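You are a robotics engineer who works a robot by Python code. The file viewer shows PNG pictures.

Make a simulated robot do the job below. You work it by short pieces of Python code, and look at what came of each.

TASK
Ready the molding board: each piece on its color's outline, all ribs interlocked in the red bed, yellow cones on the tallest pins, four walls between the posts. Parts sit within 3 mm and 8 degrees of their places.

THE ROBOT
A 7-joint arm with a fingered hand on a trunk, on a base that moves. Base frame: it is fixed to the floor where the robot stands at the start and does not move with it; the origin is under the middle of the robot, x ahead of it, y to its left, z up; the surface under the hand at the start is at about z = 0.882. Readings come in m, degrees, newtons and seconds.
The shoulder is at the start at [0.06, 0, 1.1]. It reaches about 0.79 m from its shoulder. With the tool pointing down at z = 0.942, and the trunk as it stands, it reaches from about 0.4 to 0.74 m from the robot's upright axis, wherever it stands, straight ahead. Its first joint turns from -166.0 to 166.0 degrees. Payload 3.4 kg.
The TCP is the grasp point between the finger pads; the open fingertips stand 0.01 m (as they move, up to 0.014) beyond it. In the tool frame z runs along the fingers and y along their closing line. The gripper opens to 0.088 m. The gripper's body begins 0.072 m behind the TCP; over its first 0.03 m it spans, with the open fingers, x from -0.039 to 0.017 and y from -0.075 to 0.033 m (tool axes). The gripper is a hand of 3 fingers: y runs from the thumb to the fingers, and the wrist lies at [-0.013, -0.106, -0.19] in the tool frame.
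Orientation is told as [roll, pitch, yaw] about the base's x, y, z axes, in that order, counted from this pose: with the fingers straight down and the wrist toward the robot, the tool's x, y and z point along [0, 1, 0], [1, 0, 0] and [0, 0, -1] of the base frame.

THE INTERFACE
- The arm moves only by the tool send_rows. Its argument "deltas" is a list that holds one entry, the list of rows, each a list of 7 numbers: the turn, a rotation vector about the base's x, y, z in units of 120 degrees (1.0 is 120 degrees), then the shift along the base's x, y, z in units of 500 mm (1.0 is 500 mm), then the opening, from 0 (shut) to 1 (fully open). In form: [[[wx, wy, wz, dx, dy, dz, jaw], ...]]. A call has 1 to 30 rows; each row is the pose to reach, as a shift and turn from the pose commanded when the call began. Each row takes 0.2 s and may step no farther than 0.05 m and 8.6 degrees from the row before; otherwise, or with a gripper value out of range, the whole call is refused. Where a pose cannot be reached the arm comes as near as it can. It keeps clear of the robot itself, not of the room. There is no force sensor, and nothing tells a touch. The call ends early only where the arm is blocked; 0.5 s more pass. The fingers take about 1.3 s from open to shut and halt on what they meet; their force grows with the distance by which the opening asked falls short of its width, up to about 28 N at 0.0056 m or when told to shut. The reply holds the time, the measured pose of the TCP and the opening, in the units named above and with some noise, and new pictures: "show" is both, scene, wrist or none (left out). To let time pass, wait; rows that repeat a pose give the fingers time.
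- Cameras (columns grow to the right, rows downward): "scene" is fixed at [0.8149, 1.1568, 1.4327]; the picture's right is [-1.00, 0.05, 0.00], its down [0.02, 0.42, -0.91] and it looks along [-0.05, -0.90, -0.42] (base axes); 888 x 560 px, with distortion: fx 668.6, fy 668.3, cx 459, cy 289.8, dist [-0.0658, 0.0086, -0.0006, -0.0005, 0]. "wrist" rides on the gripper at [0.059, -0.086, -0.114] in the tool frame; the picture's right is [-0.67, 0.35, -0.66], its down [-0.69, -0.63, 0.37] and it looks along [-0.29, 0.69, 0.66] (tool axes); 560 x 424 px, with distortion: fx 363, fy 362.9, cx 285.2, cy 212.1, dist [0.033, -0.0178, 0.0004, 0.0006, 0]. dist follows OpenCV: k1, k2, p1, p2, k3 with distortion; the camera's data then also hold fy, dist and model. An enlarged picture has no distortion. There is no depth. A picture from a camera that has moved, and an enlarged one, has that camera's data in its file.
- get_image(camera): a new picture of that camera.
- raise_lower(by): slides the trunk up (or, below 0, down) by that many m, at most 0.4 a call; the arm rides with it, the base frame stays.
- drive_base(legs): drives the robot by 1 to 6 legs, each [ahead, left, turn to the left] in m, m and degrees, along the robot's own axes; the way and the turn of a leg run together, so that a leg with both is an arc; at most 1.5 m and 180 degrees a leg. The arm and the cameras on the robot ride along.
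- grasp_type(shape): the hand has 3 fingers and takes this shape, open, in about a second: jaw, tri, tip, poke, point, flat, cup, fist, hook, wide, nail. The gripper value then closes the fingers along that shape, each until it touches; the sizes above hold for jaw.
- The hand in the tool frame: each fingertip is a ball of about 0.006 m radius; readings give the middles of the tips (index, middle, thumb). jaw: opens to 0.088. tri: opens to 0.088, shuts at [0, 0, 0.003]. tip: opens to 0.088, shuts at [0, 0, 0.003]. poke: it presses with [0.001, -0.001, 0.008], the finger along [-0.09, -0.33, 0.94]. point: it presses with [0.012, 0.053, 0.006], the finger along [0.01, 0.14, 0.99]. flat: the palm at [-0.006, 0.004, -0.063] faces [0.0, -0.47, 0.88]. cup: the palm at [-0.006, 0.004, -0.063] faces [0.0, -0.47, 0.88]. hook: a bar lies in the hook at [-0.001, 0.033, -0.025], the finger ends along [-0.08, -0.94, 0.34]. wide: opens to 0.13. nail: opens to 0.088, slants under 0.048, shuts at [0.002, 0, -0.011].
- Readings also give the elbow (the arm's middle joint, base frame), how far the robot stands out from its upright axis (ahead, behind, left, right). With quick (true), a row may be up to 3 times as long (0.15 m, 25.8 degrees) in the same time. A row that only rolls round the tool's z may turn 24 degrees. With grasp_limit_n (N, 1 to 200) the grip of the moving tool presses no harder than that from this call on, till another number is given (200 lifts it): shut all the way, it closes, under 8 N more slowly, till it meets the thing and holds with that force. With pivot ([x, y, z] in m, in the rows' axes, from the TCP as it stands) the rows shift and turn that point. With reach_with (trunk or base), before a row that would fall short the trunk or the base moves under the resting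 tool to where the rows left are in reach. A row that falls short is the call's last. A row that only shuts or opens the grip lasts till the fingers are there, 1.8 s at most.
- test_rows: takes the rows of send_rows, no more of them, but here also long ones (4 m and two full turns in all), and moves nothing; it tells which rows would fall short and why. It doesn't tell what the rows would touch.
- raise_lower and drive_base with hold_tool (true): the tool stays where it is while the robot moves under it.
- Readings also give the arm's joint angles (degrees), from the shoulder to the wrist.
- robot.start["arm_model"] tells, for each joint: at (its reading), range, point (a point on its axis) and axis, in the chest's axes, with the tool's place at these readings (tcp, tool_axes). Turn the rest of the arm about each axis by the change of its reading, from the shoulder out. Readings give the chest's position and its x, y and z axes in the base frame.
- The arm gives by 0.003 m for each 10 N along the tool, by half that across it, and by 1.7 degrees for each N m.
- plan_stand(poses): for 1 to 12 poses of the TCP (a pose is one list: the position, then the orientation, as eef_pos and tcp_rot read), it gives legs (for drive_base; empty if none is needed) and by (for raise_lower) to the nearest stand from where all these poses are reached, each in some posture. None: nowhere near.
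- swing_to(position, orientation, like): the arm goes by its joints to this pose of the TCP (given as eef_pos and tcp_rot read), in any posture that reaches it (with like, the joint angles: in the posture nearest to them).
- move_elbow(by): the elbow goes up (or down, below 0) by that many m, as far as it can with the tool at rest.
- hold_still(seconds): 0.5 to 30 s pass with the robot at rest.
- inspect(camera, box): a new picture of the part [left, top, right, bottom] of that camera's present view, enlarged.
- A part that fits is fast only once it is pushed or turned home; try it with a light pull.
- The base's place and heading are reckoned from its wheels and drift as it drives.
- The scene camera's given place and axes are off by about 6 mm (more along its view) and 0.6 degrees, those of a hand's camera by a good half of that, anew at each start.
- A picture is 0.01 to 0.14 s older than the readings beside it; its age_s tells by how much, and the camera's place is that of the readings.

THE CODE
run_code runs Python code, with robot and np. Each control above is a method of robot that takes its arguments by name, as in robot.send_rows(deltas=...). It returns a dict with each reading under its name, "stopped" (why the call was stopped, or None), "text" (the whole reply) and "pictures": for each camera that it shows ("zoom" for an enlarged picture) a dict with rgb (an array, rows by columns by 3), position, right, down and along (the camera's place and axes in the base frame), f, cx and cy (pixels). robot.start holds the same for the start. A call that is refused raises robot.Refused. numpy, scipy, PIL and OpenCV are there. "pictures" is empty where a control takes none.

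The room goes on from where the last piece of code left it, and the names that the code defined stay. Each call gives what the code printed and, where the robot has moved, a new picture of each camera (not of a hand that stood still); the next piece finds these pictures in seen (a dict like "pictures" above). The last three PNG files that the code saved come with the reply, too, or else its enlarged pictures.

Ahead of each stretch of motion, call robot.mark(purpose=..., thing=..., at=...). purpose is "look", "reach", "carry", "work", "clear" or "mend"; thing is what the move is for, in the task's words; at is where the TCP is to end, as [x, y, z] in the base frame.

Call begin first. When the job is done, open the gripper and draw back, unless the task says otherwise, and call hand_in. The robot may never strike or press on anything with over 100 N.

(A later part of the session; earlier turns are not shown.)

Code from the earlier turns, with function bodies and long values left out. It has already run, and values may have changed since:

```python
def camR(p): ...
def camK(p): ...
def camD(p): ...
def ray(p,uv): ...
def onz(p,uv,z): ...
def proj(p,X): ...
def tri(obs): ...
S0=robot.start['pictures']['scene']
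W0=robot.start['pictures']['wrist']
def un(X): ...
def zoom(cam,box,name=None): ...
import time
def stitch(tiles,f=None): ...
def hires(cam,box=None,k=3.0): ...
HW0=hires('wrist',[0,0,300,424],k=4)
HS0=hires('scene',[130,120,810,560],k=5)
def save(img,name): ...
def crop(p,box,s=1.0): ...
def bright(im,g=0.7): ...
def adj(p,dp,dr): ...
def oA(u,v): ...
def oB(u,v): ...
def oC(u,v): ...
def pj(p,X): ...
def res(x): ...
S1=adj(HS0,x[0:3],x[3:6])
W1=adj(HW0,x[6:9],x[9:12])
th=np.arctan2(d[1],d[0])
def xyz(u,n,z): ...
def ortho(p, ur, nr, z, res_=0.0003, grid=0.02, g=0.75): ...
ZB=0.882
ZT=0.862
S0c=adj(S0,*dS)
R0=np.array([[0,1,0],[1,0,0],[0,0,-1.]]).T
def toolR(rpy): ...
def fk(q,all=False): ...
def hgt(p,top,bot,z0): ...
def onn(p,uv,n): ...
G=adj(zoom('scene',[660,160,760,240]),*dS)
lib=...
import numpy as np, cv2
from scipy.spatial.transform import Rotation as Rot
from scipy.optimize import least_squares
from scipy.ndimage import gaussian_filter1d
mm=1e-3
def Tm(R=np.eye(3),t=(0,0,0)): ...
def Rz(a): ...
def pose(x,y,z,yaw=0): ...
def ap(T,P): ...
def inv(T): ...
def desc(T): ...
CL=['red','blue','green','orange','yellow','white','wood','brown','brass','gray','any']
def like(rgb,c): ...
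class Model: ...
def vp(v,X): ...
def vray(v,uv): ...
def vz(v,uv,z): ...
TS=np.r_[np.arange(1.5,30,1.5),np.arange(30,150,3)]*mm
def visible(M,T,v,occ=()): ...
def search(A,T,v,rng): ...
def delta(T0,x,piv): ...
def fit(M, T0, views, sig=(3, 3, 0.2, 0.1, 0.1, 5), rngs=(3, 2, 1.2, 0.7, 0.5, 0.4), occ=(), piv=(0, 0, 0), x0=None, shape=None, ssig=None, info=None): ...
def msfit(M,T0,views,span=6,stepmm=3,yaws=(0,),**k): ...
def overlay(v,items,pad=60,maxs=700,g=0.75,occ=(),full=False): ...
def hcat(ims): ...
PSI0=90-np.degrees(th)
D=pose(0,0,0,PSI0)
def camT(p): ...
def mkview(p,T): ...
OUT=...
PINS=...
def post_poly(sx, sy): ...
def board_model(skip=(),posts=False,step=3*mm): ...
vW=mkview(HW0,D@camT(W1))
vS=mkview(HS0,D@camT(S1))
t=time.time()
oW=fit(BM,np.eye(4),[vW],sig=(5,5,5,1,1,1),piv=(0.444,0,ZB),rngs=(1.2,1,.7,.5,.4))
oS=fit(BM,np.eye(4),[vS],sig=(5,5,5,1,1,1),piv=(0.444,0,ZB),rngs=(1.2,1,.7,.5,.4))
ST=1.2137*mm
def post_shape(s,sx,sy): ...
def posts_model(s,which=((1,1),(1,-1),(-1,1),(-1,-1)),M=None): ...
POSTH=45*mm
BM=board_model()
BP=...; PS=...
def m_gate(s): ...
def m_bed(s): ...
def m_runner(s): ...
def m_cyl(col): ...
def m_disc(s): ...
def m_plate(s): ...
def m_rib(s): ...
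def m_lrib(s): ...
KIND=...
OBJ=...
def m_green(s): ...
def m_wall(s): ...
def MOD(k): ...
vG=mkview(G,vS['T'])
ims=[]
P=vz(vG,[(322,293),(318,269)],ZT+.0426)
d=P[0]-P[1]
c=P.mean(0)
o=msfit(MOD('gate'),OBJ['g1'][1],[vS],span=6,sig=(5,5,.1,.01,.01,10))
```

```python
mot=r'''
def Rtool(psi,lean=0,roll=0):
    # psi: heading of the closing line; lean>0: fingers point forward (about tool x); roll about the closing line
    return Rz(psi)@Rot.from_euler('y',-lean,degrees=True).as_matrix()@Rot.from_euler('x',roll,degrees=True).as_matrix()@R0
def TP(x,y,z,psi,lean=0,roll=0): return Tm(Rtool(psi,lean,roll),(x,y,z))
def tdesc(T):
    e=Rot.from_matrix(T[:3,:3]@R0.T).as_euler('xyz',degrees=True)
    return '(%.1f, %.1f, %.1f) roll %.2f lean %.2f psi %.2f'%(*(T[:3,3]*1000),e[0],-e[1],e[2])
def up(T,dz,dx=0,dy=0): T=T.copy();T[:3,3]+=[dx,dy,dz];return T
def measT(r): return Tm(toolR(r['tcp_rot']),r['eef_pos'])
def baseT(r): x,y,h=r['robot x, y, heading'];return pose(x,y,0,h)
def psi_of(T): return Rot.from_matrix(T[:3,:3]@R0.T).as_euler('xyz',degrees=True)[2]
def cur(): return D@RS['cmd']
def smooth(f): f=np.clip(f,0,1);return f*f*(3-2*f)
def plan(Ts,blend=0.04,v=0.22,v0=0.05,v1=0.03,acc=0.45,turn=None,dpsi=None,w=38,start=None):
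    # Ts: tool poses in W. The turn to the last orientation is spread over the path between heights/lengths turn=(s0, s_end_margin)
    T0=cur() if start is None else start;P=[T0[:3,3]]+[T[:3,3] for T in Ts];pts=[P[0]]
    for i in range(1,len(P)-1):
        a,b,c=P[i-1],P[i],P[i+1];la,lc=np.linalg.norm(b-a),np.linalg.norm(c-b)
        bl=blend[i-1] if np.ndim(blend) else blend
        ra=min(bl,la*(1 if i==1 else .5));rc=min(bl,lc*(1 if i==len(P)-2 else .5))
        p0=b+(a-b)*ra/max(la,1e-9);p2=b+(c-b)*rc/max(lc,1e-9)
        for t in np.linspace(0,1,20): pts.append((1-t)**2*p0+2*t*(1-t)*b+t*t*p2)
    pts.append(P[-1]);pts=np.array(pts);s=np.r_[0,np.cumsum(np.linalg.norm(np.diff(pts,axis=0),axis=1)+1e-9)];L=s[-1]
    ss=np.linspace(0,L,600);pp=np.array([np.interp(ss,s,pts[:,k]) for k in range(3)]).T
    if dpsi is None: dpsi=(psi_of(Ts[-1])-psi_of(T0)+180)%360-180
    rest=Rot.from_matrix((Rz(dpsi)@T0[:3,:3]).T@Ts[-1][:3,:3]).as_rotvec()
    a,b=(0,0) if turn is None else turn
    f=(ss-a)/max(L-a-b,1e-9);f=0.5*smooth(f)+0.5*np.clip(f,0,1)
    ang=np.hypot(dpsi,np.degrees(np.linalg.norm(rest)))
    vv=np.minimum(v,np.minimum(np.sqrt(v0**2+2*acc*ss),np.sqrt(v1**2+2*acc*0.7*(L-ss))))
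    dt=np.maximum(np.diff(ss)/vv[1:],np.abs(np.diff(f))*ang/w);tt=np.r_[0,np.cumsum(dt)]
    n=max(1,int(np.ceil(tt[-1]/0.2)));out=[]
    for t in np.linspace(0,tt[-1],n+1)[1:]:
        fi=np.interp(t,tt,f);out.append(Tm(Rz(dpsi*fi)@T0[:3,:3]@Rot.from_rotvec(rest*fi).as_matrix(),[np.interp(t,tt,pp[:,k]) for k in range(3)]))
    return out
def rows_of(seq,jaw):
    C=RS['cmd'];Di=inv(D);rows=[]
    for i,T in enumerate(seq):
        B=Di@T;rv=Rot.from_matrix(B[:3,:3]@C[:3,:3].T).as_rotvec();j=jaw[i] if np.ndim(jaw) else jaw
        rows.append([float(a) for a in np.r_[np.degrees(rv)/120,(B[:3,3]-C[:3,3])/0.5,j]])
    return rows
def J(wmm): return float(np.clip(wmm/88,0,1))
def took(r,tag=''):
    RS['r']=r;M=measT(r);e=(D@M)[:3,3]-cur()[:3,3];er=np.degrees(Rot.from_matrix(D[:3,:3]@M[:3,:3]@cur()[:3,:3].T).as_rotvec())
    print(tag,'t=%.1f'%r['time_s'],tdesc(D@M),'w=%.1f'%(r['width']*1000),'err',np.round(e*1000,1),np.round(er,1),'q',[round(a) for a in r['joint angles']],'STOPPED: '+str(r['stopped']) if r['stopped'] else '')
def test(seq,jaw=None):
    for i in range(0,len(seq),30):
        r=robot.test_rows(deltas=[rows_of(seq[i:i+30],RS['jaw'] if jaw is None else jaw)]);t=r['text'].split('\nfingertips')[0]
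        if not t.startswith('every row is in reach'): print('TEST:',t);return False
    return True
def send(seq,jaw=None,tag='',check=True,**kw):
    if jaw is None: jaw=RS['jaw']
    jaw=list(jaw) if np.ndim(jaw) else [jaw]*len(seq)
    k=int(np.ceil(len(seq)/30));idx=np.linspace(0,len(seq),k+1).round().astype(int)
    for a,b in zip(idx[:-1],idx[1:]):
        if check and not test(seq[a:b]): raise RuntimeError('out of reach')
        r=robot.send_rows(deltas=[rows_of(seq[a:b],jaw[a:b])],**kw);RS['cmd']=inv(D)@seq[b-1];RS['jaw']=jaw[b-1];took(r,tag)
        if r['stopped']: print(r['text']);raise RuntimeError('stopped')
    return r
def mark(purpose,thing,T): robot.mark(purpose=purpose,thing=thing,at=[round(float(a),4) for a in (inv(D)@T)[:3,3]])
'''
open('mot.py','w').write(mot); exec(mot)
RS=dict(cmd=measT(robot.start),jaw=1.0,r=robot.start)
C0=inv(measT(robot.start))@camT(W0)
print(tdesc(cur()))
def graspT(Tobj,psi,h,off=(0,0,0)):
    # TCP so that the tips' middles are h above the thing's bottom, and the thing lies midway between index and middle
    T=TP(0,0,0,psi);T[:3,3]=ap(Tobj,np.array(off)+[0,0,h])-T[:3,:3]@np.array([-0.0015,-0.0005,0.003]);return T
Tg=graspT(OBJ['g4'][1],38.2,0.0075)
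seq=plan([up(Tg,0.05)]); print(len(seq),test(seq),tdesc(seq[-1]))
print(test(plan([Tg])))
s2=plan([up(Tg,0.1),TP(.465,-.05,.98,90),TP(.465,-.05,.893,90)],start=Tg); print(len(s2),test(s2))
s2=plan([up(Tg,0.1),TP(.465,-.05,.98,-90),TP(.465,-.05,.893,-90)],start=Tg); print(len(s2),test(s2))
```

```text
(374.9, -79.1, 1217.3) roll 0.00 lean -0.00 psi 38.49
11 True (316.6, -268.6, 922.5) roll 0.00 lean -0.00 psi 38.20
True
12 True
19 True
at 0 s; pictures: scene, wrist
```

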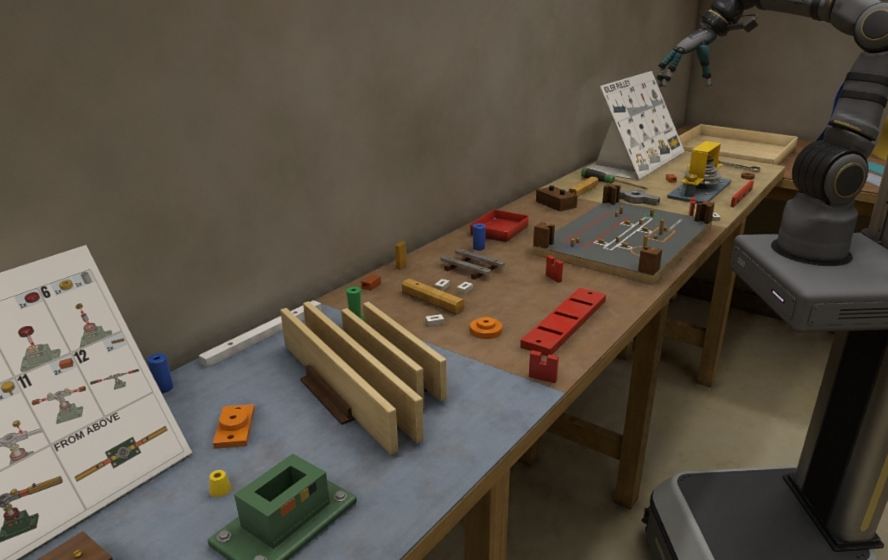

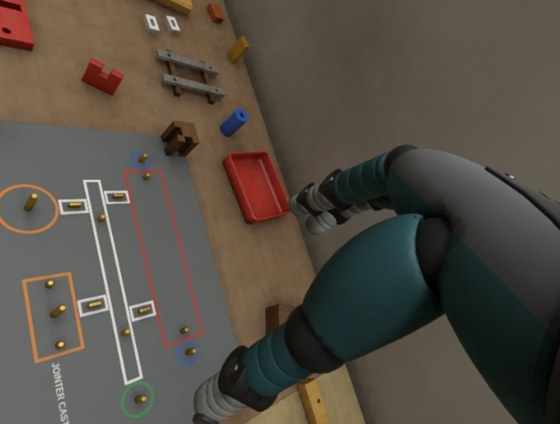

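```python
mark('reach','white piece (gate) by the board',Tg)
r=send(plan([up(Tg,0.13),up(Tg,0.052)],blend=0.08),J(31),'hover')
print(r['text'])
CAL=[(camT(W0),vW['T'].copy(),np.diag([1,1,1,1,1,1.]),0)]
dC=inv(D@camT(W0))@vW['T']
def wview(box=None,k=3.0):
    p=hires('wrist',box,k); v=mkview(p,D@camT(p)@dC); v['given']=camT(p); return v
def sbox(P,pad=12):
    q=proj(S0c,ap(inv(pose(0,0,0,PSI0)),np.array(P,float).reshape(-1,3))).reshape(-1,2); lo=q.min(0)-pad; hi=q.max(0)+pad
    return [max(0,lo[0]),max(0,lo[1]),min(888,hi[0]),min(560,hi[1])]
def sview(P,k=6.0,pad=12): return mkview(hires('scene',sbox(P,pad),k),vS['T'])
v1=wview(); s1=sview([cur()[:3,3]+[0,0,0.04]])
save(overlay(v1,[(BP,np.eye(4),(0,255,255)),(MOD('gate'),OBJ['g4'][1],(255,0,255)),(MOD('rib'),OBJ['rib3'][1],(0,255,0))],full=True,maxs=1400),'a.png'); save(bright(s1['rgb']),'b.png')
```

```text
hover t=3.3 (317.9, -269.0, 922.9) roll 0.00 lean -0.00 psi 38.49 w=29.7 err [ 1.3 -0.4 -1.6] [0.  0.  0.3] q [-43, -44, -134, 98, 8, 55, -103] 
time_s: 3.3
eef_pos: [0.0814, -0.4084, 0.9229]
tcp_rot: [0.0, 0.0, 0.0]
width: 0.0297
shape: jaw
fingertips: [[0.0052, 0.0209, 0.0045], [-0.0094, 0.0211, 0.0024], [0.0005, -0.0227, 0.003]]
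joint angles: [-42.9, -44.3, -133.6, 97.8, 7.6, 54.6, -103.2]
elbow: [-0.0689, -0.155, 1.2686]
joints allow a turn about the tool's z of: [340.0, -120.0]
trunk travel left (down, up): [-0.573, 0.017]
robot x, y, heading: [0.0019, 0.002, 0.2]
stands out: [0.279, 0.271, 0.279, 0.467]
chest position: [-0.0007, -0.0006, 1.0985]
chest axes: [[1.0, 0.0, 0.0012], [0.0, 1.0, 0.0002], [-0.0012, -0.0002, 1.0]]
at 3 s; pictures: scene, wrist, a.png, b.png
```

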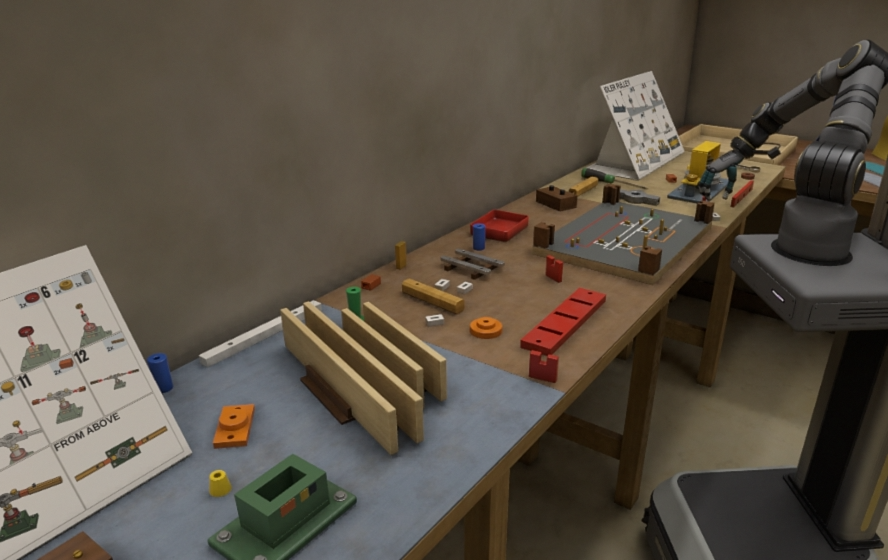

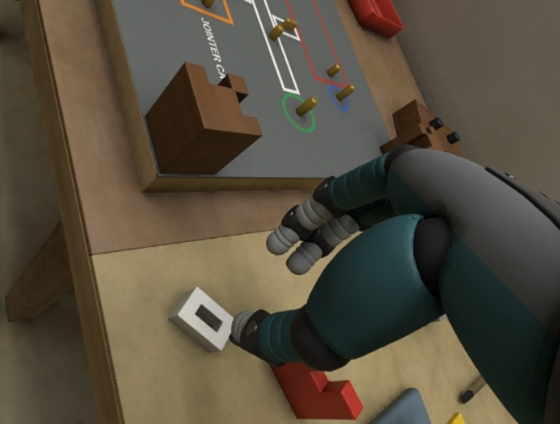

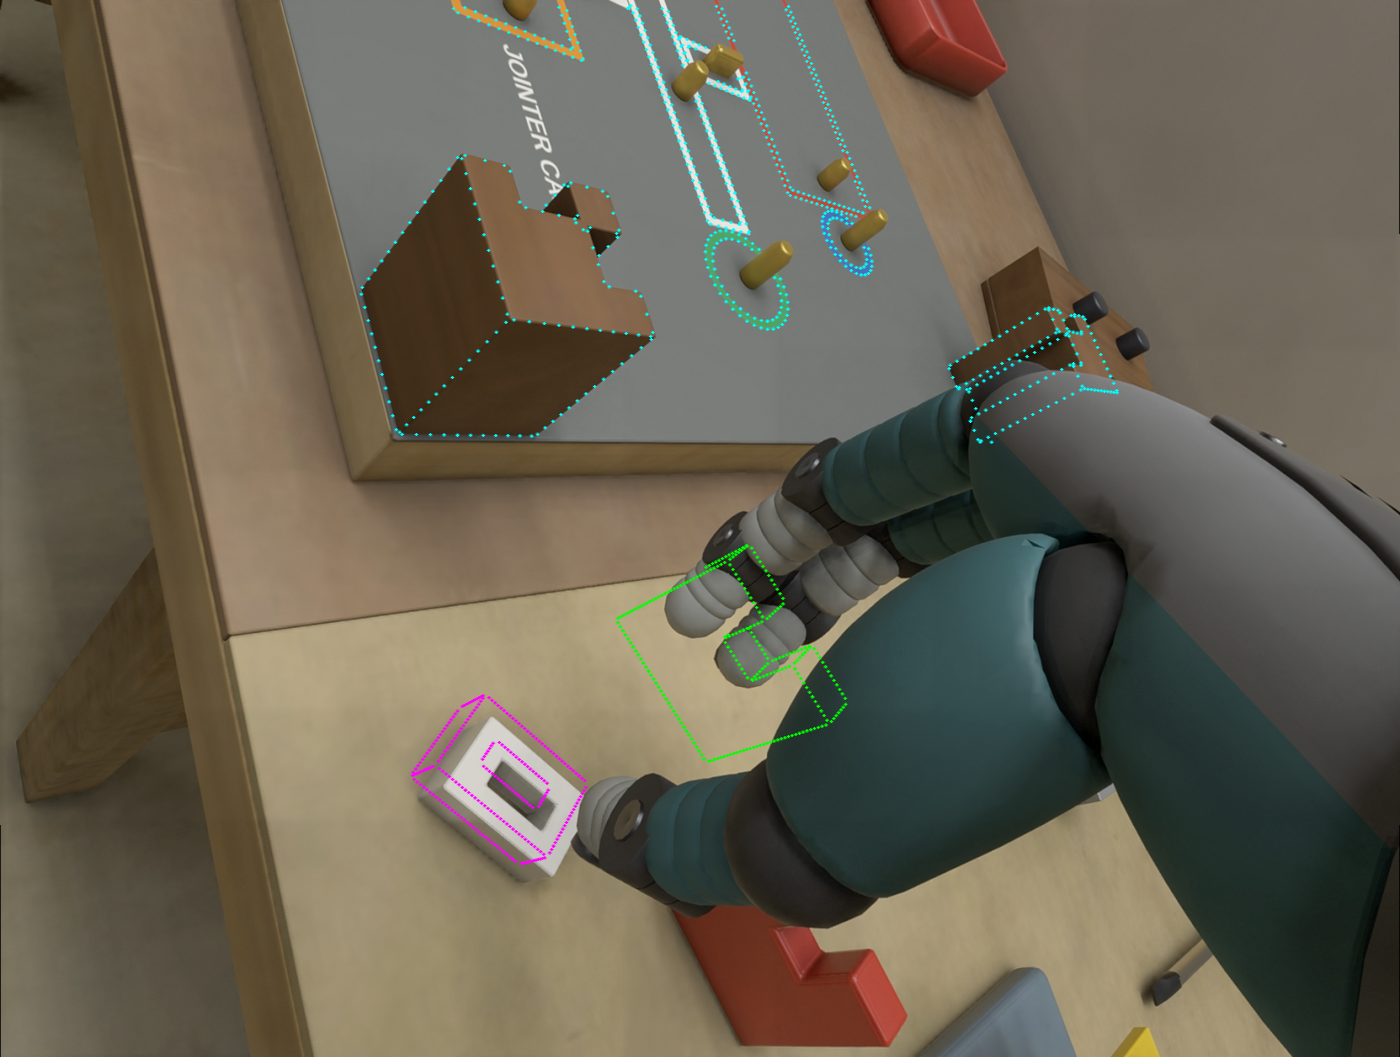

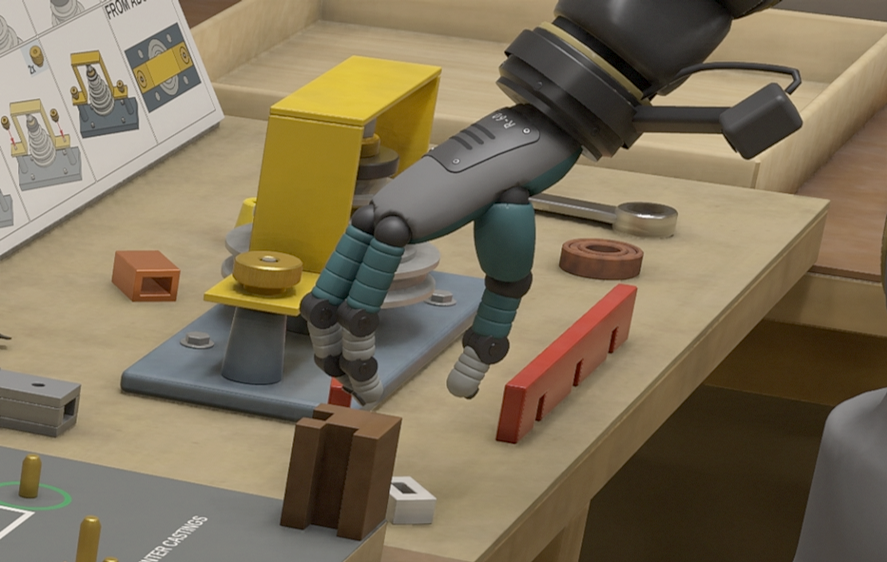

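```python
now=seen['scene']['rgb'].astype(np.float32); was=S0['rgb'].astype(np.float32)
df=np.abs(cv2.GaussianBlur(now,(0,0),0.8)-cv2.GaussianBlur(was,(0,0),0.8)).max(2)
save(np.clip(df*5,0,255).astype(np.uint8),'a.png')
sc=1400/v1['rgb'].shape[1]
print(vz(v1,np.array([(880,985),(800,935)])/sc,ZT+.0426), vz(v1,np.array([(743,1045)])/sc,ZT))
G2=zoom('scene',[660,160,760,240]); save(hcat([bright(G['rgb'][200:500,200:600]),bright(G2['rgb'][200:500,200:600])]),'b.png')
for M_,nm in ((BP,'board'),):
    o=fit(M_,np.eye(4),[v1],sig=(3,3,3,.5,.5,.5),piv=cur()[:3,3],rngs=(1.5,1,.7,.5,.4)); print(o['x'][:3]/mm,np.degrees(o['x'][3:]),o['stats'],o['sd'])
v1c=dict(v1,T=inv(o['T'])@v1['T'])
og=msfit(MOD('gate'),OBJ['g4'][1],[v1c],span=6,sig=(8,8,1.5,.1,.1,10)); print(desc(og['T']),og['stats'],og['sd'])
vG2=mkview(G2,vS['T'])
og2=fit(MOD('gate'),og['T'],[v1c,vG2],sig=(8,8,3,.1,.1,10),occ=[(BP,np.eye(4),0)]); print(desc(og2['T']),og2['stats'],og2['sd'])
```

```text
[[ 0.3662 -0.3323  0.9046]
 [ 0.3488 -0.3159  0.9046]] [ 0.3628 -0.3426  0.862 ]
[ 0.1566 -0.0856  0.1937] [-0.0043  0.1198  0.0223] [(698, 586, 0.11)] [0.1325 0.1349 0.2038 0.0366 0.0313 0.0249]
(318.1, -274.2, 860.3) mm tilt -0.00 0.00 yaw -51.90 [(251, 151, 0.1)] [0.4232 0.0764 0.7048 0.0994 0.0997 0.4023]
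(318.0, -274.3, 860.5) mm tilt -0.01 0.01 yaw -51.89 [(251, 151, 0.1), (167, 85, 0.1)] [0.0679 0.0756 0.0617 0.0976 0.0983 0.3718]
at 3 s; pictures: a.png, b.png
```

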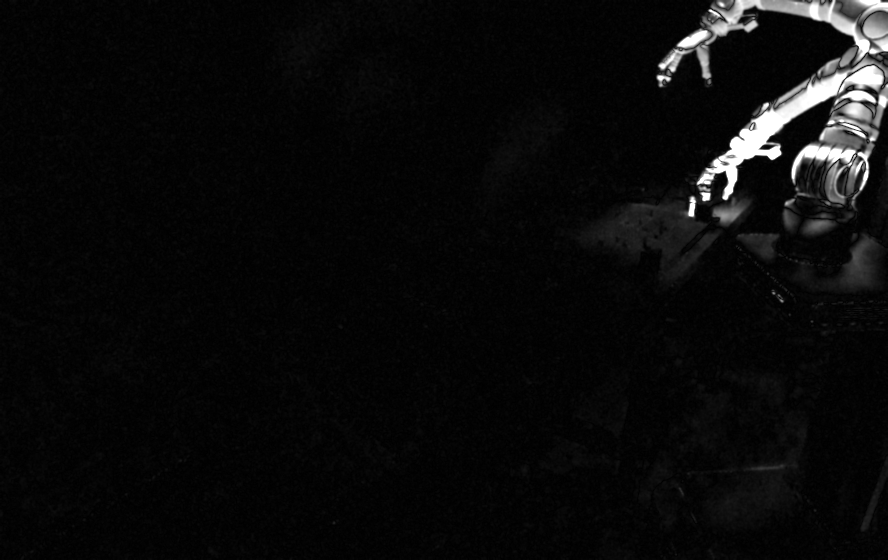

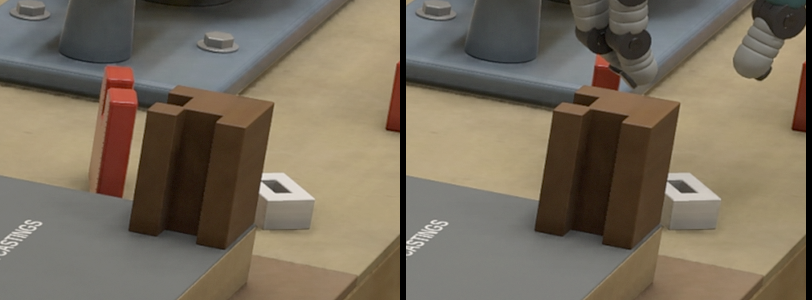

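```python
ZT=0.8606
o=msfit(MOD('rib'),pose(.356,-.322,ZT,-50),[v1c],span=6,yaws=(-12,0,12),sig=(8,8,.3,.01,.01,15)); print(desc(o['T']),o['stats']); OBJ['rib3'][1]=o['T']
def tipsW(r=None):
    r=r or RS['r']; return ap(D@measT(r),np.array(r['fingertips']))
def tipdraw(v,P,pad=60,s=2.5,rad=0.006):
    uv=vp(v,P); x0,y0=np.maximum(uv.min(0)-pad,0).astype(int); x1,y1=(uv.max(0)+pad).astype(int)
    im=bright(cv2.resize(v['rgb'][y0:y1,x0:x1],None,fx=s,fy=s,interpolation=cv2.INTER_CUBIC))
    for X_ in P:
        d=X_-v['T'][:3,3]; d/=np.linalg.norm(d); a=np.cross(d,[0,0,1.]); a/=np.linalg.norm(a); b=np.cross(d,a); t=np.linspace(0,2*np.pi,40)[:,None]
        for q in (vp(v,np.vstack([X_+rad*(np.cos(t)*a+np.sin(t)*b),X_]))-[x0,y0]+.5)*s-.5: cv2.circle(im,(int(q[0]*16),int(q[1]*16)),18,(0,255,255),-1,cv2.LINE_AA,4)
    print('crop',x0,y0,s); return im
v1z=wview([220,200,340,350],k=6); v1z['T']=v1c['T']
save(tipdraw(v1z,tipsW(),130,1.2),'a.png'); save(tipdraw(s1,tipsW(),50,4),'b.png')
```

```text
(363.0, -321.2, 860.6) mm tilt 0.00 0.00 yaw -74.95 [(278, 113, 0.16)]
crop 0 134 1.2
crop 311 327 4
at 3 s; pictures: a.png, b.png
```

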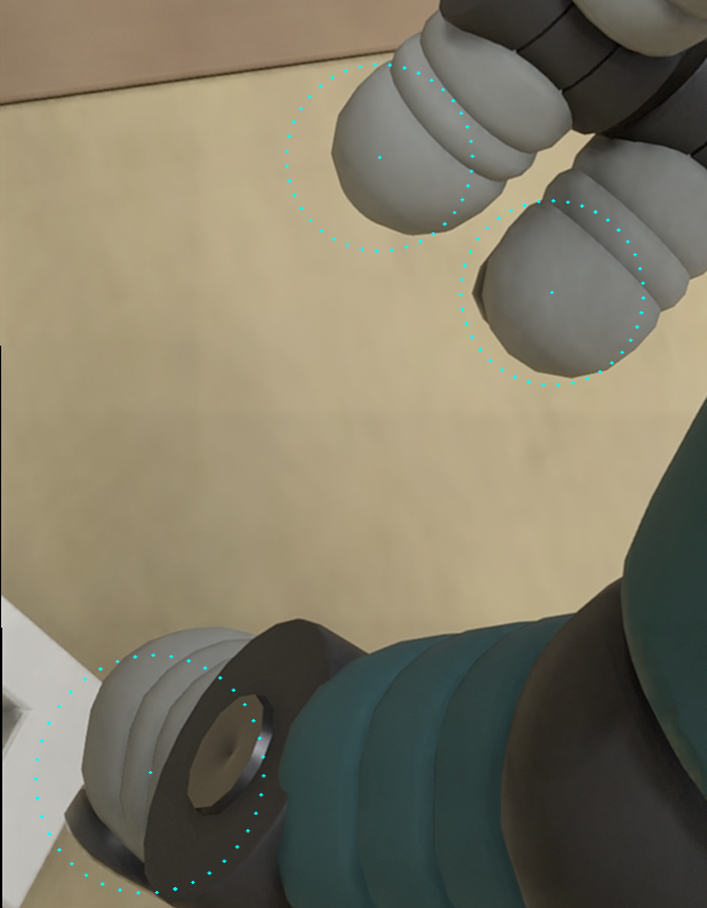

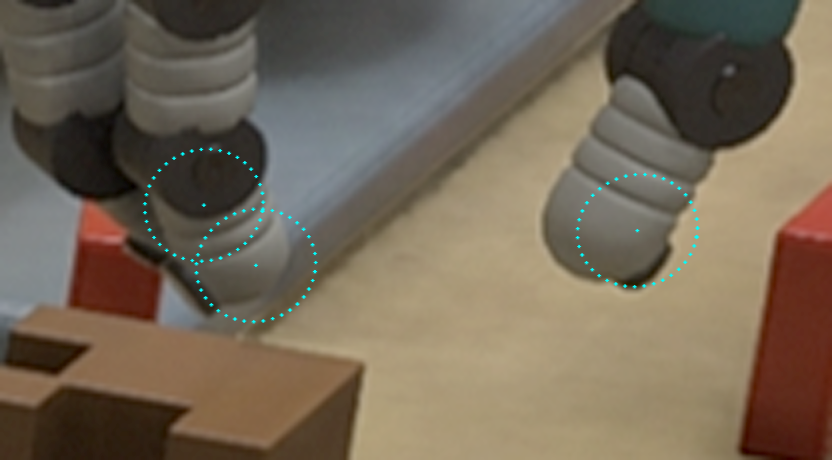

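```python
def vtri(obs):
    A=np.zeros((3,3));b=np.zeros(3)
    for v,uv in obs:
        d=vray(v,uv)[0];o=v['T'][:3,3];M=np.eye(3)-np.outer(d,d);A+=M;b+=M@o
    X=np.linalg.solve(A,b); return X,[np.round(vp(v,X)[0]-uv,1).tolist() for v,uv in obs]
fw=lambda u,v:(np.array([u,v])+.5)/1.2-.5+[0,134]; fs=lambda u,v:(np.array([u,v])+.5)/4-.5+[311,327]
tw=tipsW()
Xi,e=vtri([(v1z,fw(420,148)),(s1,fs(230,260))]); print('index',(Xi-tw[0])/mm,e)
Xt,e=vtri([(v1z,fw(197,742)),(s1,fs(603,222))]); print('thumb',(Xt-tw[2])/mm,e)
Xm,e=vtri([(v1z,fw(570,289)),(s1,fs(182,200))]); print('middle',(Xm-tw[1])/mm,e)
Rt=cur()[:3,:3]; print(Rt.T@(Xi-tw[0])/mm,Rt.T@(Xt-tw[2])/mm,Rt.T@(Xm-tw[1])/mm)
print(dC[:3,3]/mm,np.degrees(Rot.from_matrix(dC[:3,:3]).as_rotvec()))
print(inv(measT(RS['r']))@v1['given']-C0)
```

```text
index [2.9597 0.0176 0.3189] [[-4.5, 1.2], [-0.5, -0.7]]
thumb [3.3671 0.6123 0.3594] [[1.9, -0.7], [0.2, 0.2]]
middle [ 2.1858 -0.08   -0.079 ] [[2.6, -0.7], [0.3, 0.4]]
[-1.8165  2.3368 -0.3189] [-1.6011  3.0247 -0.3594] [-1.4146  1.6683  0.079 ]
[ 2.1146 -1.3936 -1.3502] [ 0.1476 -0.2046 -0.0503]
[[-0.0013  0.0004  0.0019  0.0005]
 [ 0.0002  0.0006  0.0004 -0.0007]
 [ 0.0014  0.0018  0.0004 -0.0013]
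 [ 0.      0.      0.      0.    ]]
at 3 s; pictures: none, as the robot has not moved
```

```python
CN=C0.copy(); CN[:3,3]=[0.0587,-0.0857,-0.1137]
def vec2T(x): return Tm(Rot.from_rotvec(x[3:6]).as_matrix(),x[:3])
CAL=[(camT(W0),vW['T'].copy(),0),(v1['given'],v1c['T'].copy(),0)]
TIPOBS=[(ap(inv(v1c['T']),(Xi+Xt+Xm)/3),np.mean(RS['r']['fingertips'],0))]
STAND=0
def calib(verbose=True):
    global dC,D,DS
    st=sorted(set(c[2] for c in CAL)); P0=np.array([0,0.02,0.18])
    def Dof(x,k):
        i=9+3*st.index(k); return Tm(Rot.from_rotvec([x[7],x[8],0]).as_matrix(),(0,0,x[6]))@pose(x[i],x[i+1],0,PSI0+np.degrees(x[i+2]))
    def res(x):
        c=vec2T(x[:6]); r=[x[:3]/.003,x[3:6]/np.radians(.35),[x[6]/.001],x[7:9]/np.radians(.05)]
        for g,L,k in CAL:
            Mo=Dof(x,k)@g@c; r+=[(ap(Mo,P0)-ap(L,P0))/.0003,Rot.from_matrix(Mo[:3,:3]@L[:3,:3].T).as_rotvec()/np.radians(.08)]
        for pc,pt in TIPOBS: r.append((ap(CN@c,pc)-pt)/.0007)
        return np.concatenate(r)
    s=least_squares(res,np.zeros(9+3*len(st)),x_scale=1e-3,loss='soft_l1',f_scale=2); x=s.x; dC=vec2T(x[:6]); DS={k:Dof(x,k) for k in st}
    if STAND in DS: D=DS[STAND]
    if verbose: print('dC',np.round(x[:3]/mm,2),np.round(np.degrees(x[3:6]),2),'z',round(x[6]/mm,2),'D',desc(D),'last res',np.round(s.fun[9+6*(len(CAL)-1):][:9]*([.3]*3+[.08]*3+[.7]*3),2))
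calib()
def handT(v): return v['T']@inv(CN@dC)
# commanded pose re-anchored on the camera's precise place
RS['cmd']=Tm(RS['cmd'][:3,:3],(v1['given']@inv(CN))[:3,3])
print(tdesc(cur()),'|',tdesc(handT(v1c)))
OBJ['g4'][1]=og2['T']
Tg=graspT(OBJ['g4'][1],38.1,0.0078); print(tdesc(Tg))
def rel(Ttarget,v):
    # commanded pose that brings the hand, as seen in view v, to Ttarget
    Hn=handT(v); C=cur(); T=Tm(Ttarget[:3,:3]@Hn[:3,:3].T@C[:3,:3],C[:3,3]+Ttarget[:3,3]-Hn[:3,3]); return T
print(tdesc(rel(Tg,v1c)))
```

```text
dC [-0.31 -1.18 -2.75] [ 0.17 -0.15 -0.07] z 0.52 D (2.6, 0.0, 0.5) mm tilt 0.00 -0.01 yaw 38.47 last res [ 0.04 -0.02  0.04 -0.    0.06  0.01 -0.09  0.06 -0.14]
(320.7, -268.8, 923.0) roll 0.00 lean 0.01 psi 38.18 | (320.6, -268.8, 922.9) roll 0.10 lean 0.07 psi 38.50
(317.5, -272.8, 871.3) roll 0.00 lean -0.00 psi 38.10
(317.5, -272.8, 871.4) roll -0.10 lean -0.07 psi 37.78
at 3 s; pictures: none, as the robot has not moved
```

```python
def grip(n=10,tag='grip'):
    r=robot.send_rows(deltas=[[[0,0,0,0,0,0,0.0]]],grasp_limit_n=n); RS['jaw']=0.0; took(r,tag); print('  tips',np.round(np.array(r['fingertips'])*1000,1).tolist()); return r
def setjaw(w,tag='open'):
    r=robot.send_rows(deltas=[[[0,0,0,0,0,0,J(w)]]]); RS['jaw']=J(w); took(r,tag); return r
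Tg=graspT(OBJ['g4'][1],38.1,0.008); Tc=rel(Tg,v1c)
send(plan([up(Tc,0.022),Tc],blend=0.015,v=0.12,v1=0.02,acc=0.25),tag='down')
r=grip(10)
assert 0.013<r['width']<0.021
vg=wview([200,200,360,360],k=3.5)
o=fit(MOD('gate'),OBJ['g4'][1],[vg],sig=(2,2,.5,1,1,4)); print(desc(o['T']),o['stats'],o['sd'])
INH=inv(handT(vg))@o['T']
save(overlay(vg,[(MOD('gate'),o['T'],(0,255,255))],pad=120),'a.png')
print(desc(INH))
```

```text
down t=4.7 (316.8, -273.0, 872.5) roll 0.10 lean 0.21 psi 38.07 w=29.7 err [-0.7 -0.2  0.9] [ 0.3 -0.1  0.3] q [-41, -55, -131, 97, -2, 50, -101] 
grip t=6.1 (316.9, -273.1, 872.3) roll 0.00 lean 0.21 psi 38.07 w=14.2 err [-0.6 -0.3  0.7] [ 0.2 -0.2  0.3] q [-41, -55, -131, 97, -2, 50, -101] 
  tips [[4.7, 11.0, 3.6], [-8.5, 13.3, 3.1], [0.5, -14.0, 2.1]]
(317.2, -274.4, 860.5) mm tilt -0.16 -0.11 yaw -49.06 [(251, 106, 0.09)] [0.4778 0.2433 0.4714 0.8402 0.7621 0.8655]
(-2.0, -0.7, 11.6) mm tilt 179.78 0.26 yaw 177.11
at 6 s; pictures: scene, wrist, a.png
```

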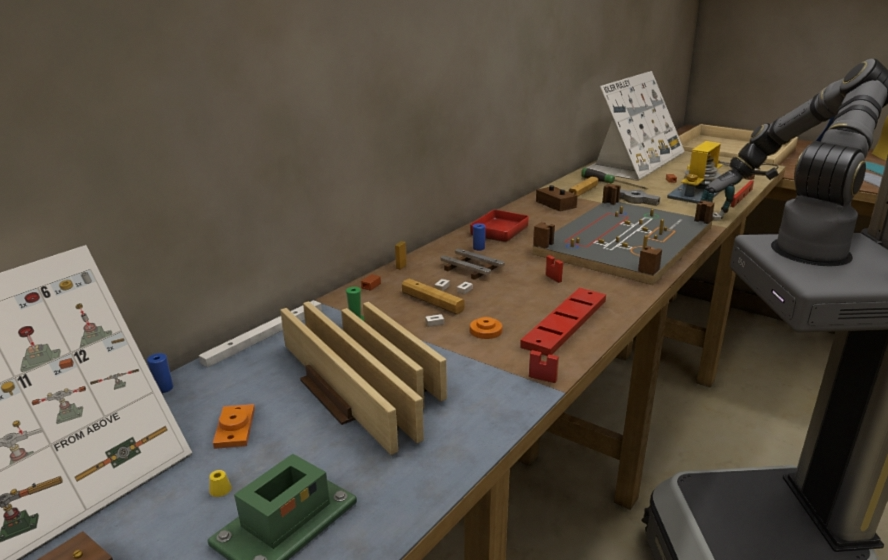

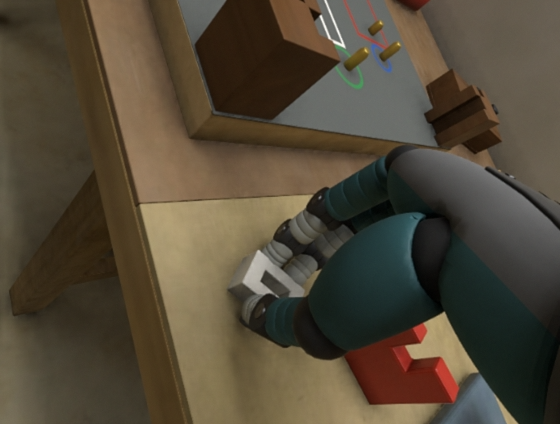

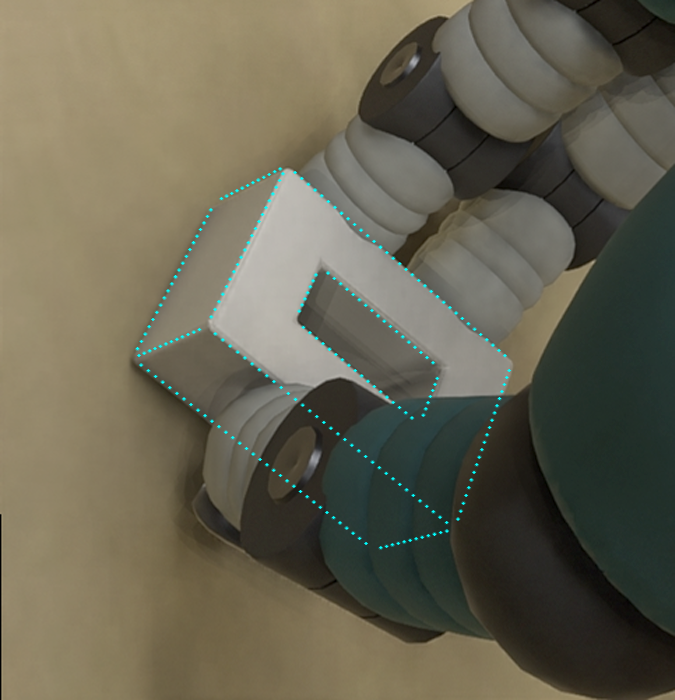

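```python
def hand_model(r=None):
    # coarse capsules in the tool frame, only to leave out hidden edge points
    tp=np.array((r or RS['r'])['fingertips']); M=Model(); C=lambda a,b,rr:M.solids.append(('c',np.array(a,float),np.array(b,float),rr))
    t=tp[2]; k1=t+[0,-0.009,-0.018]; k2=np.array([0.0,-0.034+0.3*(t[1]+.014),-0.040]); k3=np.array([0.0,-0.036,-0.075])
    C(t,k1,0.0075);C(k1,k2,0.0095);C(k2,k3,0.0135)
    for t,xx in ((tp[0],0.011),(tp[1],-0.014)):
        k1=t+[0.2*(xx-t[0]),0.009,-0.012];k2=np.array([xx,t[1]*0.6+0.022,-0.036]);C(t,k1,0.007);C(k1,k2,0.008);C(k2,(xx,0.015,-0.072),0.008)
    C((0,0.01,-0.075),(-0.005,-0.05,-0.105),0.022)
    return M
PLACED={}   # name -> (kind, pose)
COVER=set()
def occs(): return [(MOD(k),T,0.5*mm) for k,T in PLACED.values()]
def bmodel(): return posts_model(PS,M=board_model(skip=COVER))
def localize(v,loose=False,add=True):
    H=handT(v); B=bmodel(); hm=hand_model(); v['occ']=[(hm,H,1*mm)]+occs()
    k=dict(sig=(15,15,1,.2,.2,1.5) if loose else (1.5,1.5,1,.25,.25,.3),piv=H[:3,3])
    o=msfit(B,np.eye(4),[v],span=loose,stepmm=3,**k) if loose else fit(B,np.eye(4),[v],rngs=(1.5,1,.7,.5,.4),**k)
    v['T']=inv(o['T'])@v['T']; v['occ']=[(hm,handT(v),1*mm)]
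    print('board fix',np.round(-o['x'][:3]/mm,2),np.round(-np.degrees(o['x'][3:]),2),o['stats'],'sd',np.round(o['sd'],2))
    if add: CAL.append((v['given'],v['T'].copy(),STAND)); calib()
    return o
def hand_for(Tobj,INH,level=True):
    T=Tobj@inv(INH)
    if level:
        T=Tm(Rtool(psi_of(T)),T[:3,3]); T[:3,3]+=Tobj[:3,3]-(T@INH)[:3,3]
    return T
def settle(): time.sleep(0.7)
Tt=pose(.465,-.050,ZB,0)
Th=hand_for(Tt,INH)
if abs(psi_of(Th)-90)>30: Tt=pose(.465,-.050,ZB,180); Th=hand_for(Tt,INH)
print(tdesc(Th))
mark('carry','white piece (gate) to its white outline',Th)
C_=cur()
send(plan([up(C_,0.115),up(Th,0.09),up(Th,0.016)],blend=0.05,turn=(0.03,0.03)),tag='carry')
settle(); v=wview(); localize(v)
s=sview([Tt[:3,3]+[0,0,0.02]]); s['occ']=v['occ']
o=fit(MOD('gate'),handT(v)@INH,[v],sig=(1.5,1.5,1,3,3,3),piv=(0,0,.008)); print('wrist',desc(o['T']),o['stats'],o['sd'])
o=fit(MOD('gate'),o['T'],[v,s],sig=(1.5,1.5,1.5,4,4,3),piv=(0,0,.008),rngs=(1.2,.8,.5,.4)); print('both',desc(o['T']),o['stats'],o['sd'])
print(desc(inv(handT(v))@o['T']))
save(hcat([overlay(v,[(MOD('gate'),o['T'],(255,0,255))],pad=200,maxs=800),overlay(s,[(MOD('gate'),o['T'],(255,0,255))],pad=80)]),'a.png')
```

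```text
(463.0, -49.2, 893.6) roll 0.00 lean -0.00 psi 87.11
carry t=9.3 (463.8, -48.0, 911.2) roll 0.30 lean 0.11 psi 87.07 w=14.2 err [0.8 1.2 1.6] [ 0.1  0.3 -0. ] q [-80, -59, -124, 86, -11, 65, -100] 
board fix [ 0.64  1.18 -0.1 ] [ 0.16 -0.02  0.07] [(1079, 834, 0.16)] sd [0.05 0.07 0.11 0.03 0.05 0.02]
dC [ 0.32 -0.25 -2.54] [ 0.18 -0.09 -0.06] z 0.61 D (1.6, 1.2, 0.6) mm tilt 0.03 -0.00 yaw 38.51 last res [-0.13 -0.17  0.02 -0.09  0.   -0.05 -1.3  -0.08 -0.19]
wrist (466.6, -49.3, 899.0) mm tilt -0.10 0.25 yaw 0.41 [(117, 86, 0.08)] [0.4116 0.6422 0.8291 1.344  1.3392 1.0036]
both (466.2, -50.0, 899.8) mm tilt -0.62 0.39 yaw 0.33 [(123, 89, 0.08), (85, 51, 0.23)] [0.1756 0.2921 0.4055 1.1195 1.2303 0.9302]
(-2.7, -1.8, 10.7) mm tilt 179.27 -0.05 yaw 176.82
at 9 s; pictures: scene, wrist, a.png
```

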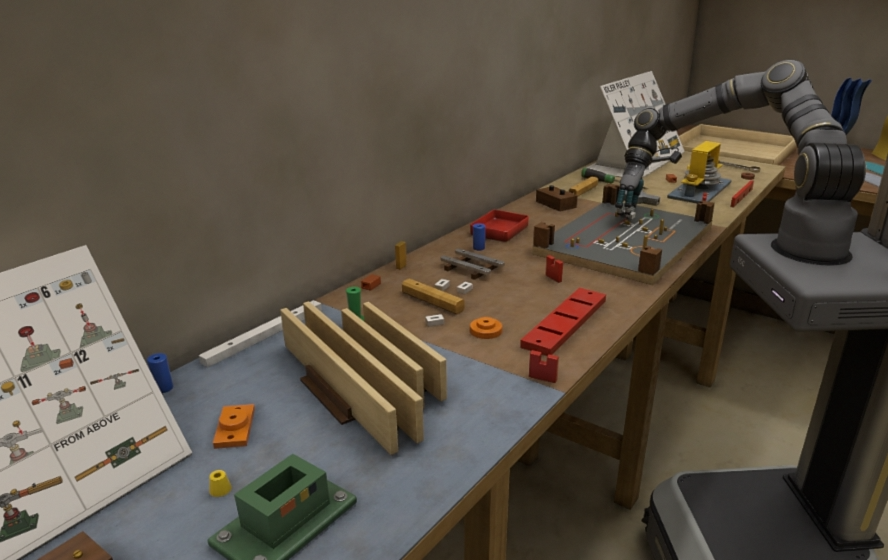

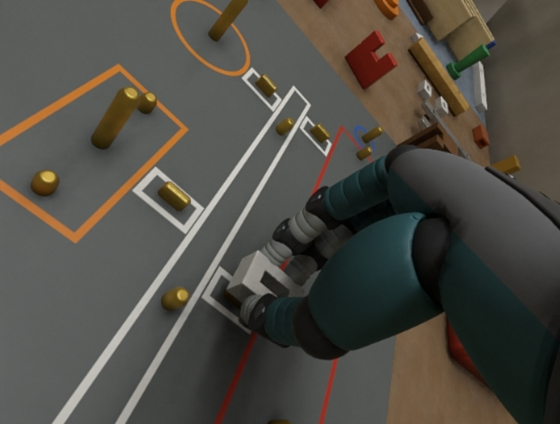

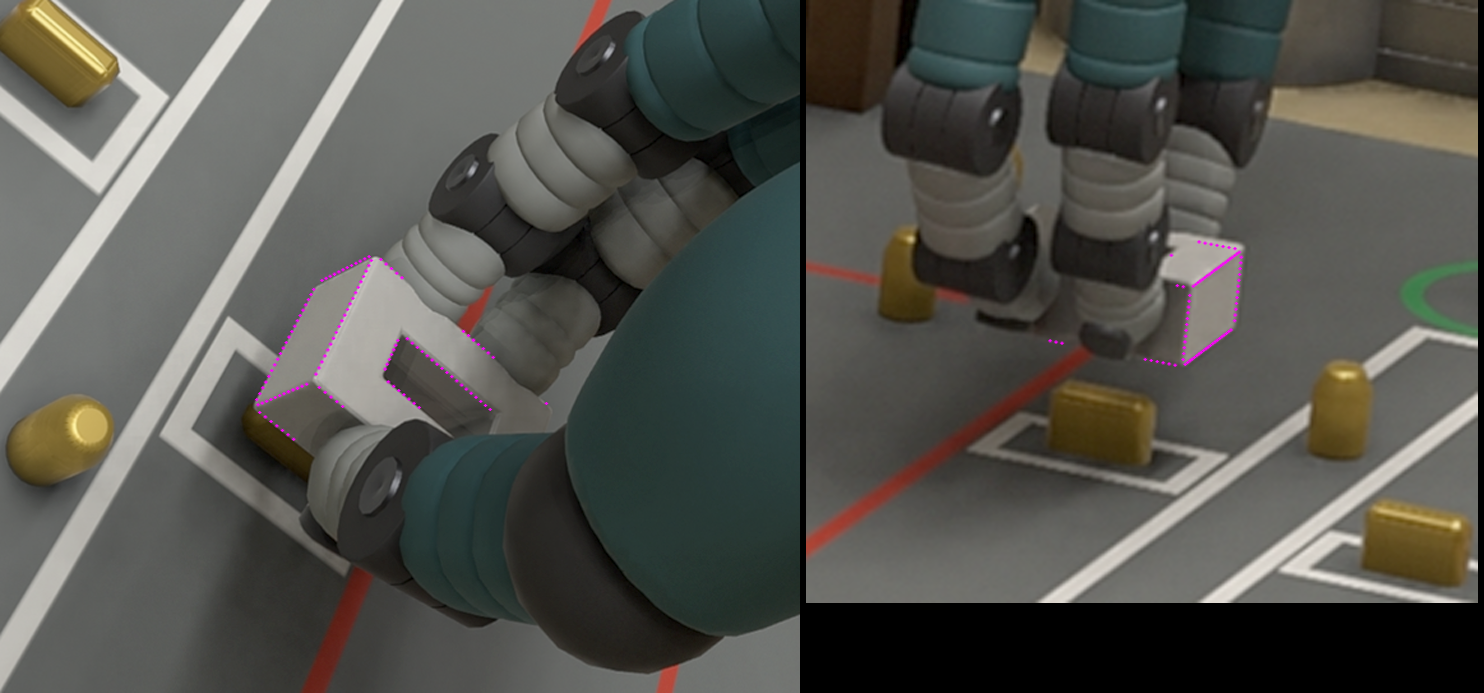

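```python
def shift_for(Tnow,Tgoal,level=True,yaw=True):
    # commanded pose that takes the held thing from Tnow to Tgoal
    C=cur(); dR=Tgoal[:3,:3]@Tnow[:3,:3].T
    if level: dR=Rz(Rot.from_matrix(dR).as_euler('xyz',degrees=True)[2] if yaw else 0)
    return Tm(dR@C[:3,:3],Tgoal[:3,3]+dR@(C[:3,3]-Tnow[:3,3]))
def lower(Tc,clear,vin=0.02):
    # Tc: final pose; the sideways correction is done by the time the hand is 'clear' above it; then straight down
    a=up(Tc,clear); seq=plan([a],v=0.05,v0=0.03,v1=0.02); 
    if len(seq)<2: seq=plan([a],v=np.linalg.norm(a[:3,3]-cur()[:3,3])/0.39)
    n=int(np.ceil(clear/(vin*0.2))); seq+=[up(Tc,clear*(1-(i+1)/n)) for i in range(n)]
    return send(seq,tag='lower')
Tnow=pose(.4664,-.0497,.8994,0.35); Tgoal=pose(.4652,-.050,ZB-0.0003,0)
Tc=shift_for(Tnow,Tgoal); INH=inv(handT(v))@Tnow
lower(Tc,0.0115)
settle(); v=wview(); localize(v)
s=sview([Tt[:3,3]+[0,0,0.02]]); s['occ']=v['occ']
o=fit(MOD('gate'),handT(v)@INH,[v],sig=(1.5,1.5,1,3,3,3),piv=(0,0,.008)); print('wrist',desc(o['T']),o['stats'],o['sd'])
o=fit(MOD('gate'),o['T'],[v,s],sig=(1.5,1.5,1.5,4,4,3),piv=(0,0,.008),rngs=(1.2,.8,.5,.4)); print('both',desc(o['T']),o['stats'],o['sd'])
save(hcat([overlay(v,[(MOD('gate'),o['T'],(255,0,255))],pad=100,maxs=600),overlay(s,[(MOD('gate'),o['T'],(255,0,255))],pad=60,maxs=600)]),'a.png')
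```

```text
lower t=11.4 (461.7, -47.9, 894.1) roll -0.08 lean 0.02 psi 86.71 w=14.3 err [0.6 0.4 2.2] [-0.  -0.1 -0.1] q [-80, -60, -125, 87, -12, 62, -101] 
board fix [-0.77 -0.9  -0.41] [-0.03  0.03 -0.03] [(1025, 832, 0.16)] sd [0.04 0.07 0.09 0.03 0.05 0.02]
dC [-0.09 -0.75 -2.65] [ 0.17 -0.09 -0.05] z 0.55 D (1.7, 0.3, 0.6) mm tilt 0.02 0.01 yaw 38.52 last res [ 0.38  0.42  0.3   0.02 -0.01  0.02 -0.67  0.02 -0.18]
wrist (465.0, -49.8, 881.9) mm tilt -0.03 -0.49 yaw 0.30 [(112, 62, 0.06)] [0.4853 0.6458 0.8274 1.4384 1.8345 1.0607]
both (464.5, -50.2, 882.4) mm tilt -0.15 0.22 yaw 0.49 [(119, 66, 0.07), (77, 23, 0.22)] [0.2323 0.3798 0.5541 1.2385 1.7848 1.0334]
at 11 s; pictures: scene, wrist, a.png
```

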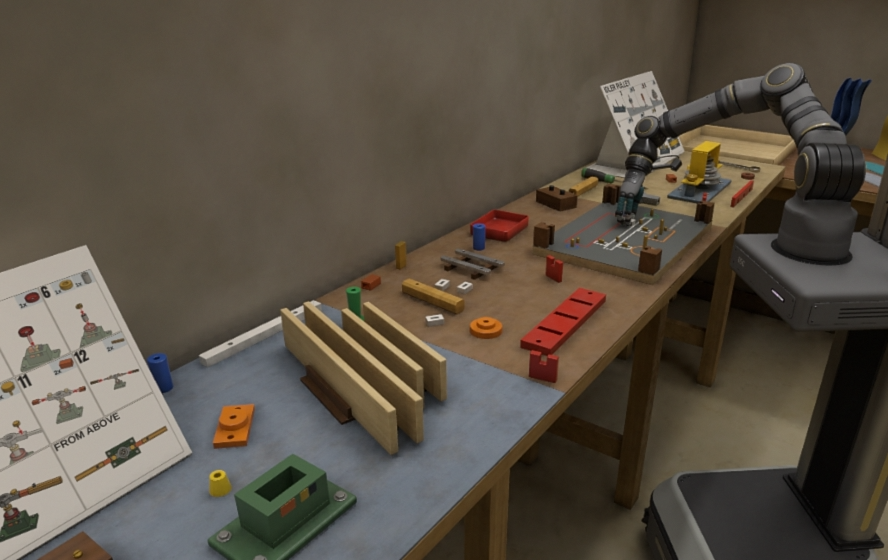

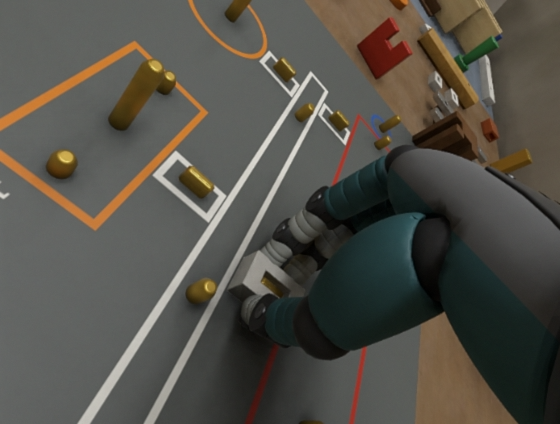

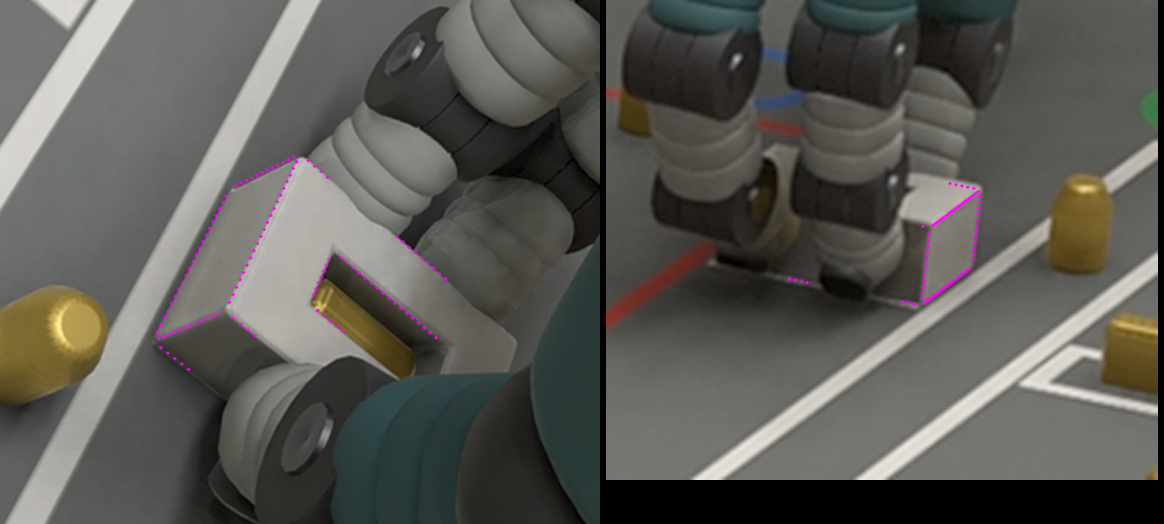

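```python
def release(w,Ts,thing,tag='clear',**k):
    mark('clear',thing,Ts[-1]); seq=[cur()]+plan(Ts,**k); return send(seq,J(w),tag)
def drive_to(x,y,h=0,**kw):
    global STAND,D
    B0=baseT(RS['r']); goal=inv(D@B0)@pose(x,y,0,h); a=np.arctan2(goal[1,0],goal[0,0]); t=goal[:2,3]
    V=np.eye(2) if abs(a)<1e-6 else np.array([[np.sin(a),np.cos(a)-1],[1-np.cos(a),np.sin(a)]])/a
    w=np.linalg.solve(V,t); ang=float(np.degrees(a))
    r=robot.drive_base(legs=[[float(w[0]),float(w[1]),ang]],**kw)
    B1=baseT(r); RS['cmd']=B1@inv(B0)@RS['cmd']; STAND+=1; took(r,'drive'); print('  base',desc(D@B1))
    if r['stopped']: print(r['text']); raise RuntimeError('stopped')
    return r
PLACED['gB']=('gate',pose(.465,-.0498,ZB,0.3)); COVER.add('gB')
release(30,[up(cur(),0.10)],'white piece (gate)',v0=0.04,v1=0.08)
Tg=graspT(pose(.643,.4547,ZT),8.5,0.008)
mark('reach','white piece (gate)',Tg)
r=drive_to(0.06,0.33,0); print(r['text'])
```

```text
clear t=13.9 (460.8, -47.5, 993.5) roll -0.08 lean 0.01 psi 86.72 w=29.4 err [-0.6  1.5  1.7] [-0.  -0.1 -0.1] q [-76, -50, -118, 85, -6, 73, -97] 
drive t=16.3 (388.7, 3.8, 993.4) roll 0.02 lean -0.01 psi 48.42 w=29.4 err [5.2 2.3 1.6] [ 0.  -0.   0.2] q [-76, -50, -118, 85, -6, 73, -97] 
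  base (56.7, 328.6, 0.6) mm tilt 0.01 0.02 yaw 0.12
time_s: 16.3
eef_pos: [0.3047, -0.2379, 0.993]
tcp_rot: [0.0, 0.0, 9.9]
width: 0.0294
shape: jaw
fingertips: [[0.0049, 0.0211, 0.0036], [-0.0101, 0.0204, 0.0031], [0.0001, -0.021, 0.0018]]
joint angles: [-76.2, -50.2, -118.0, 85.1, -6.5, 72.7, -96.6]
elbow: [0.1459, 0.0279, 1.2544]
trunk travel left (down, up): [-0.573, 0.017]
robot x, y, heading: [0.2474, 0.2226, -38.4]
stands out: [0.377, 0.274, 0.264, 0.47]
chest position: [0.2457, 0.2205, 1.0988]
chest axes: [[0.7845, -0.6201, 0.0006], [0.6201, 0.7845, 0.0002], [-0.0006, 0.0003, 1.0]]
at 16 s; pictures: scene, wrist
```

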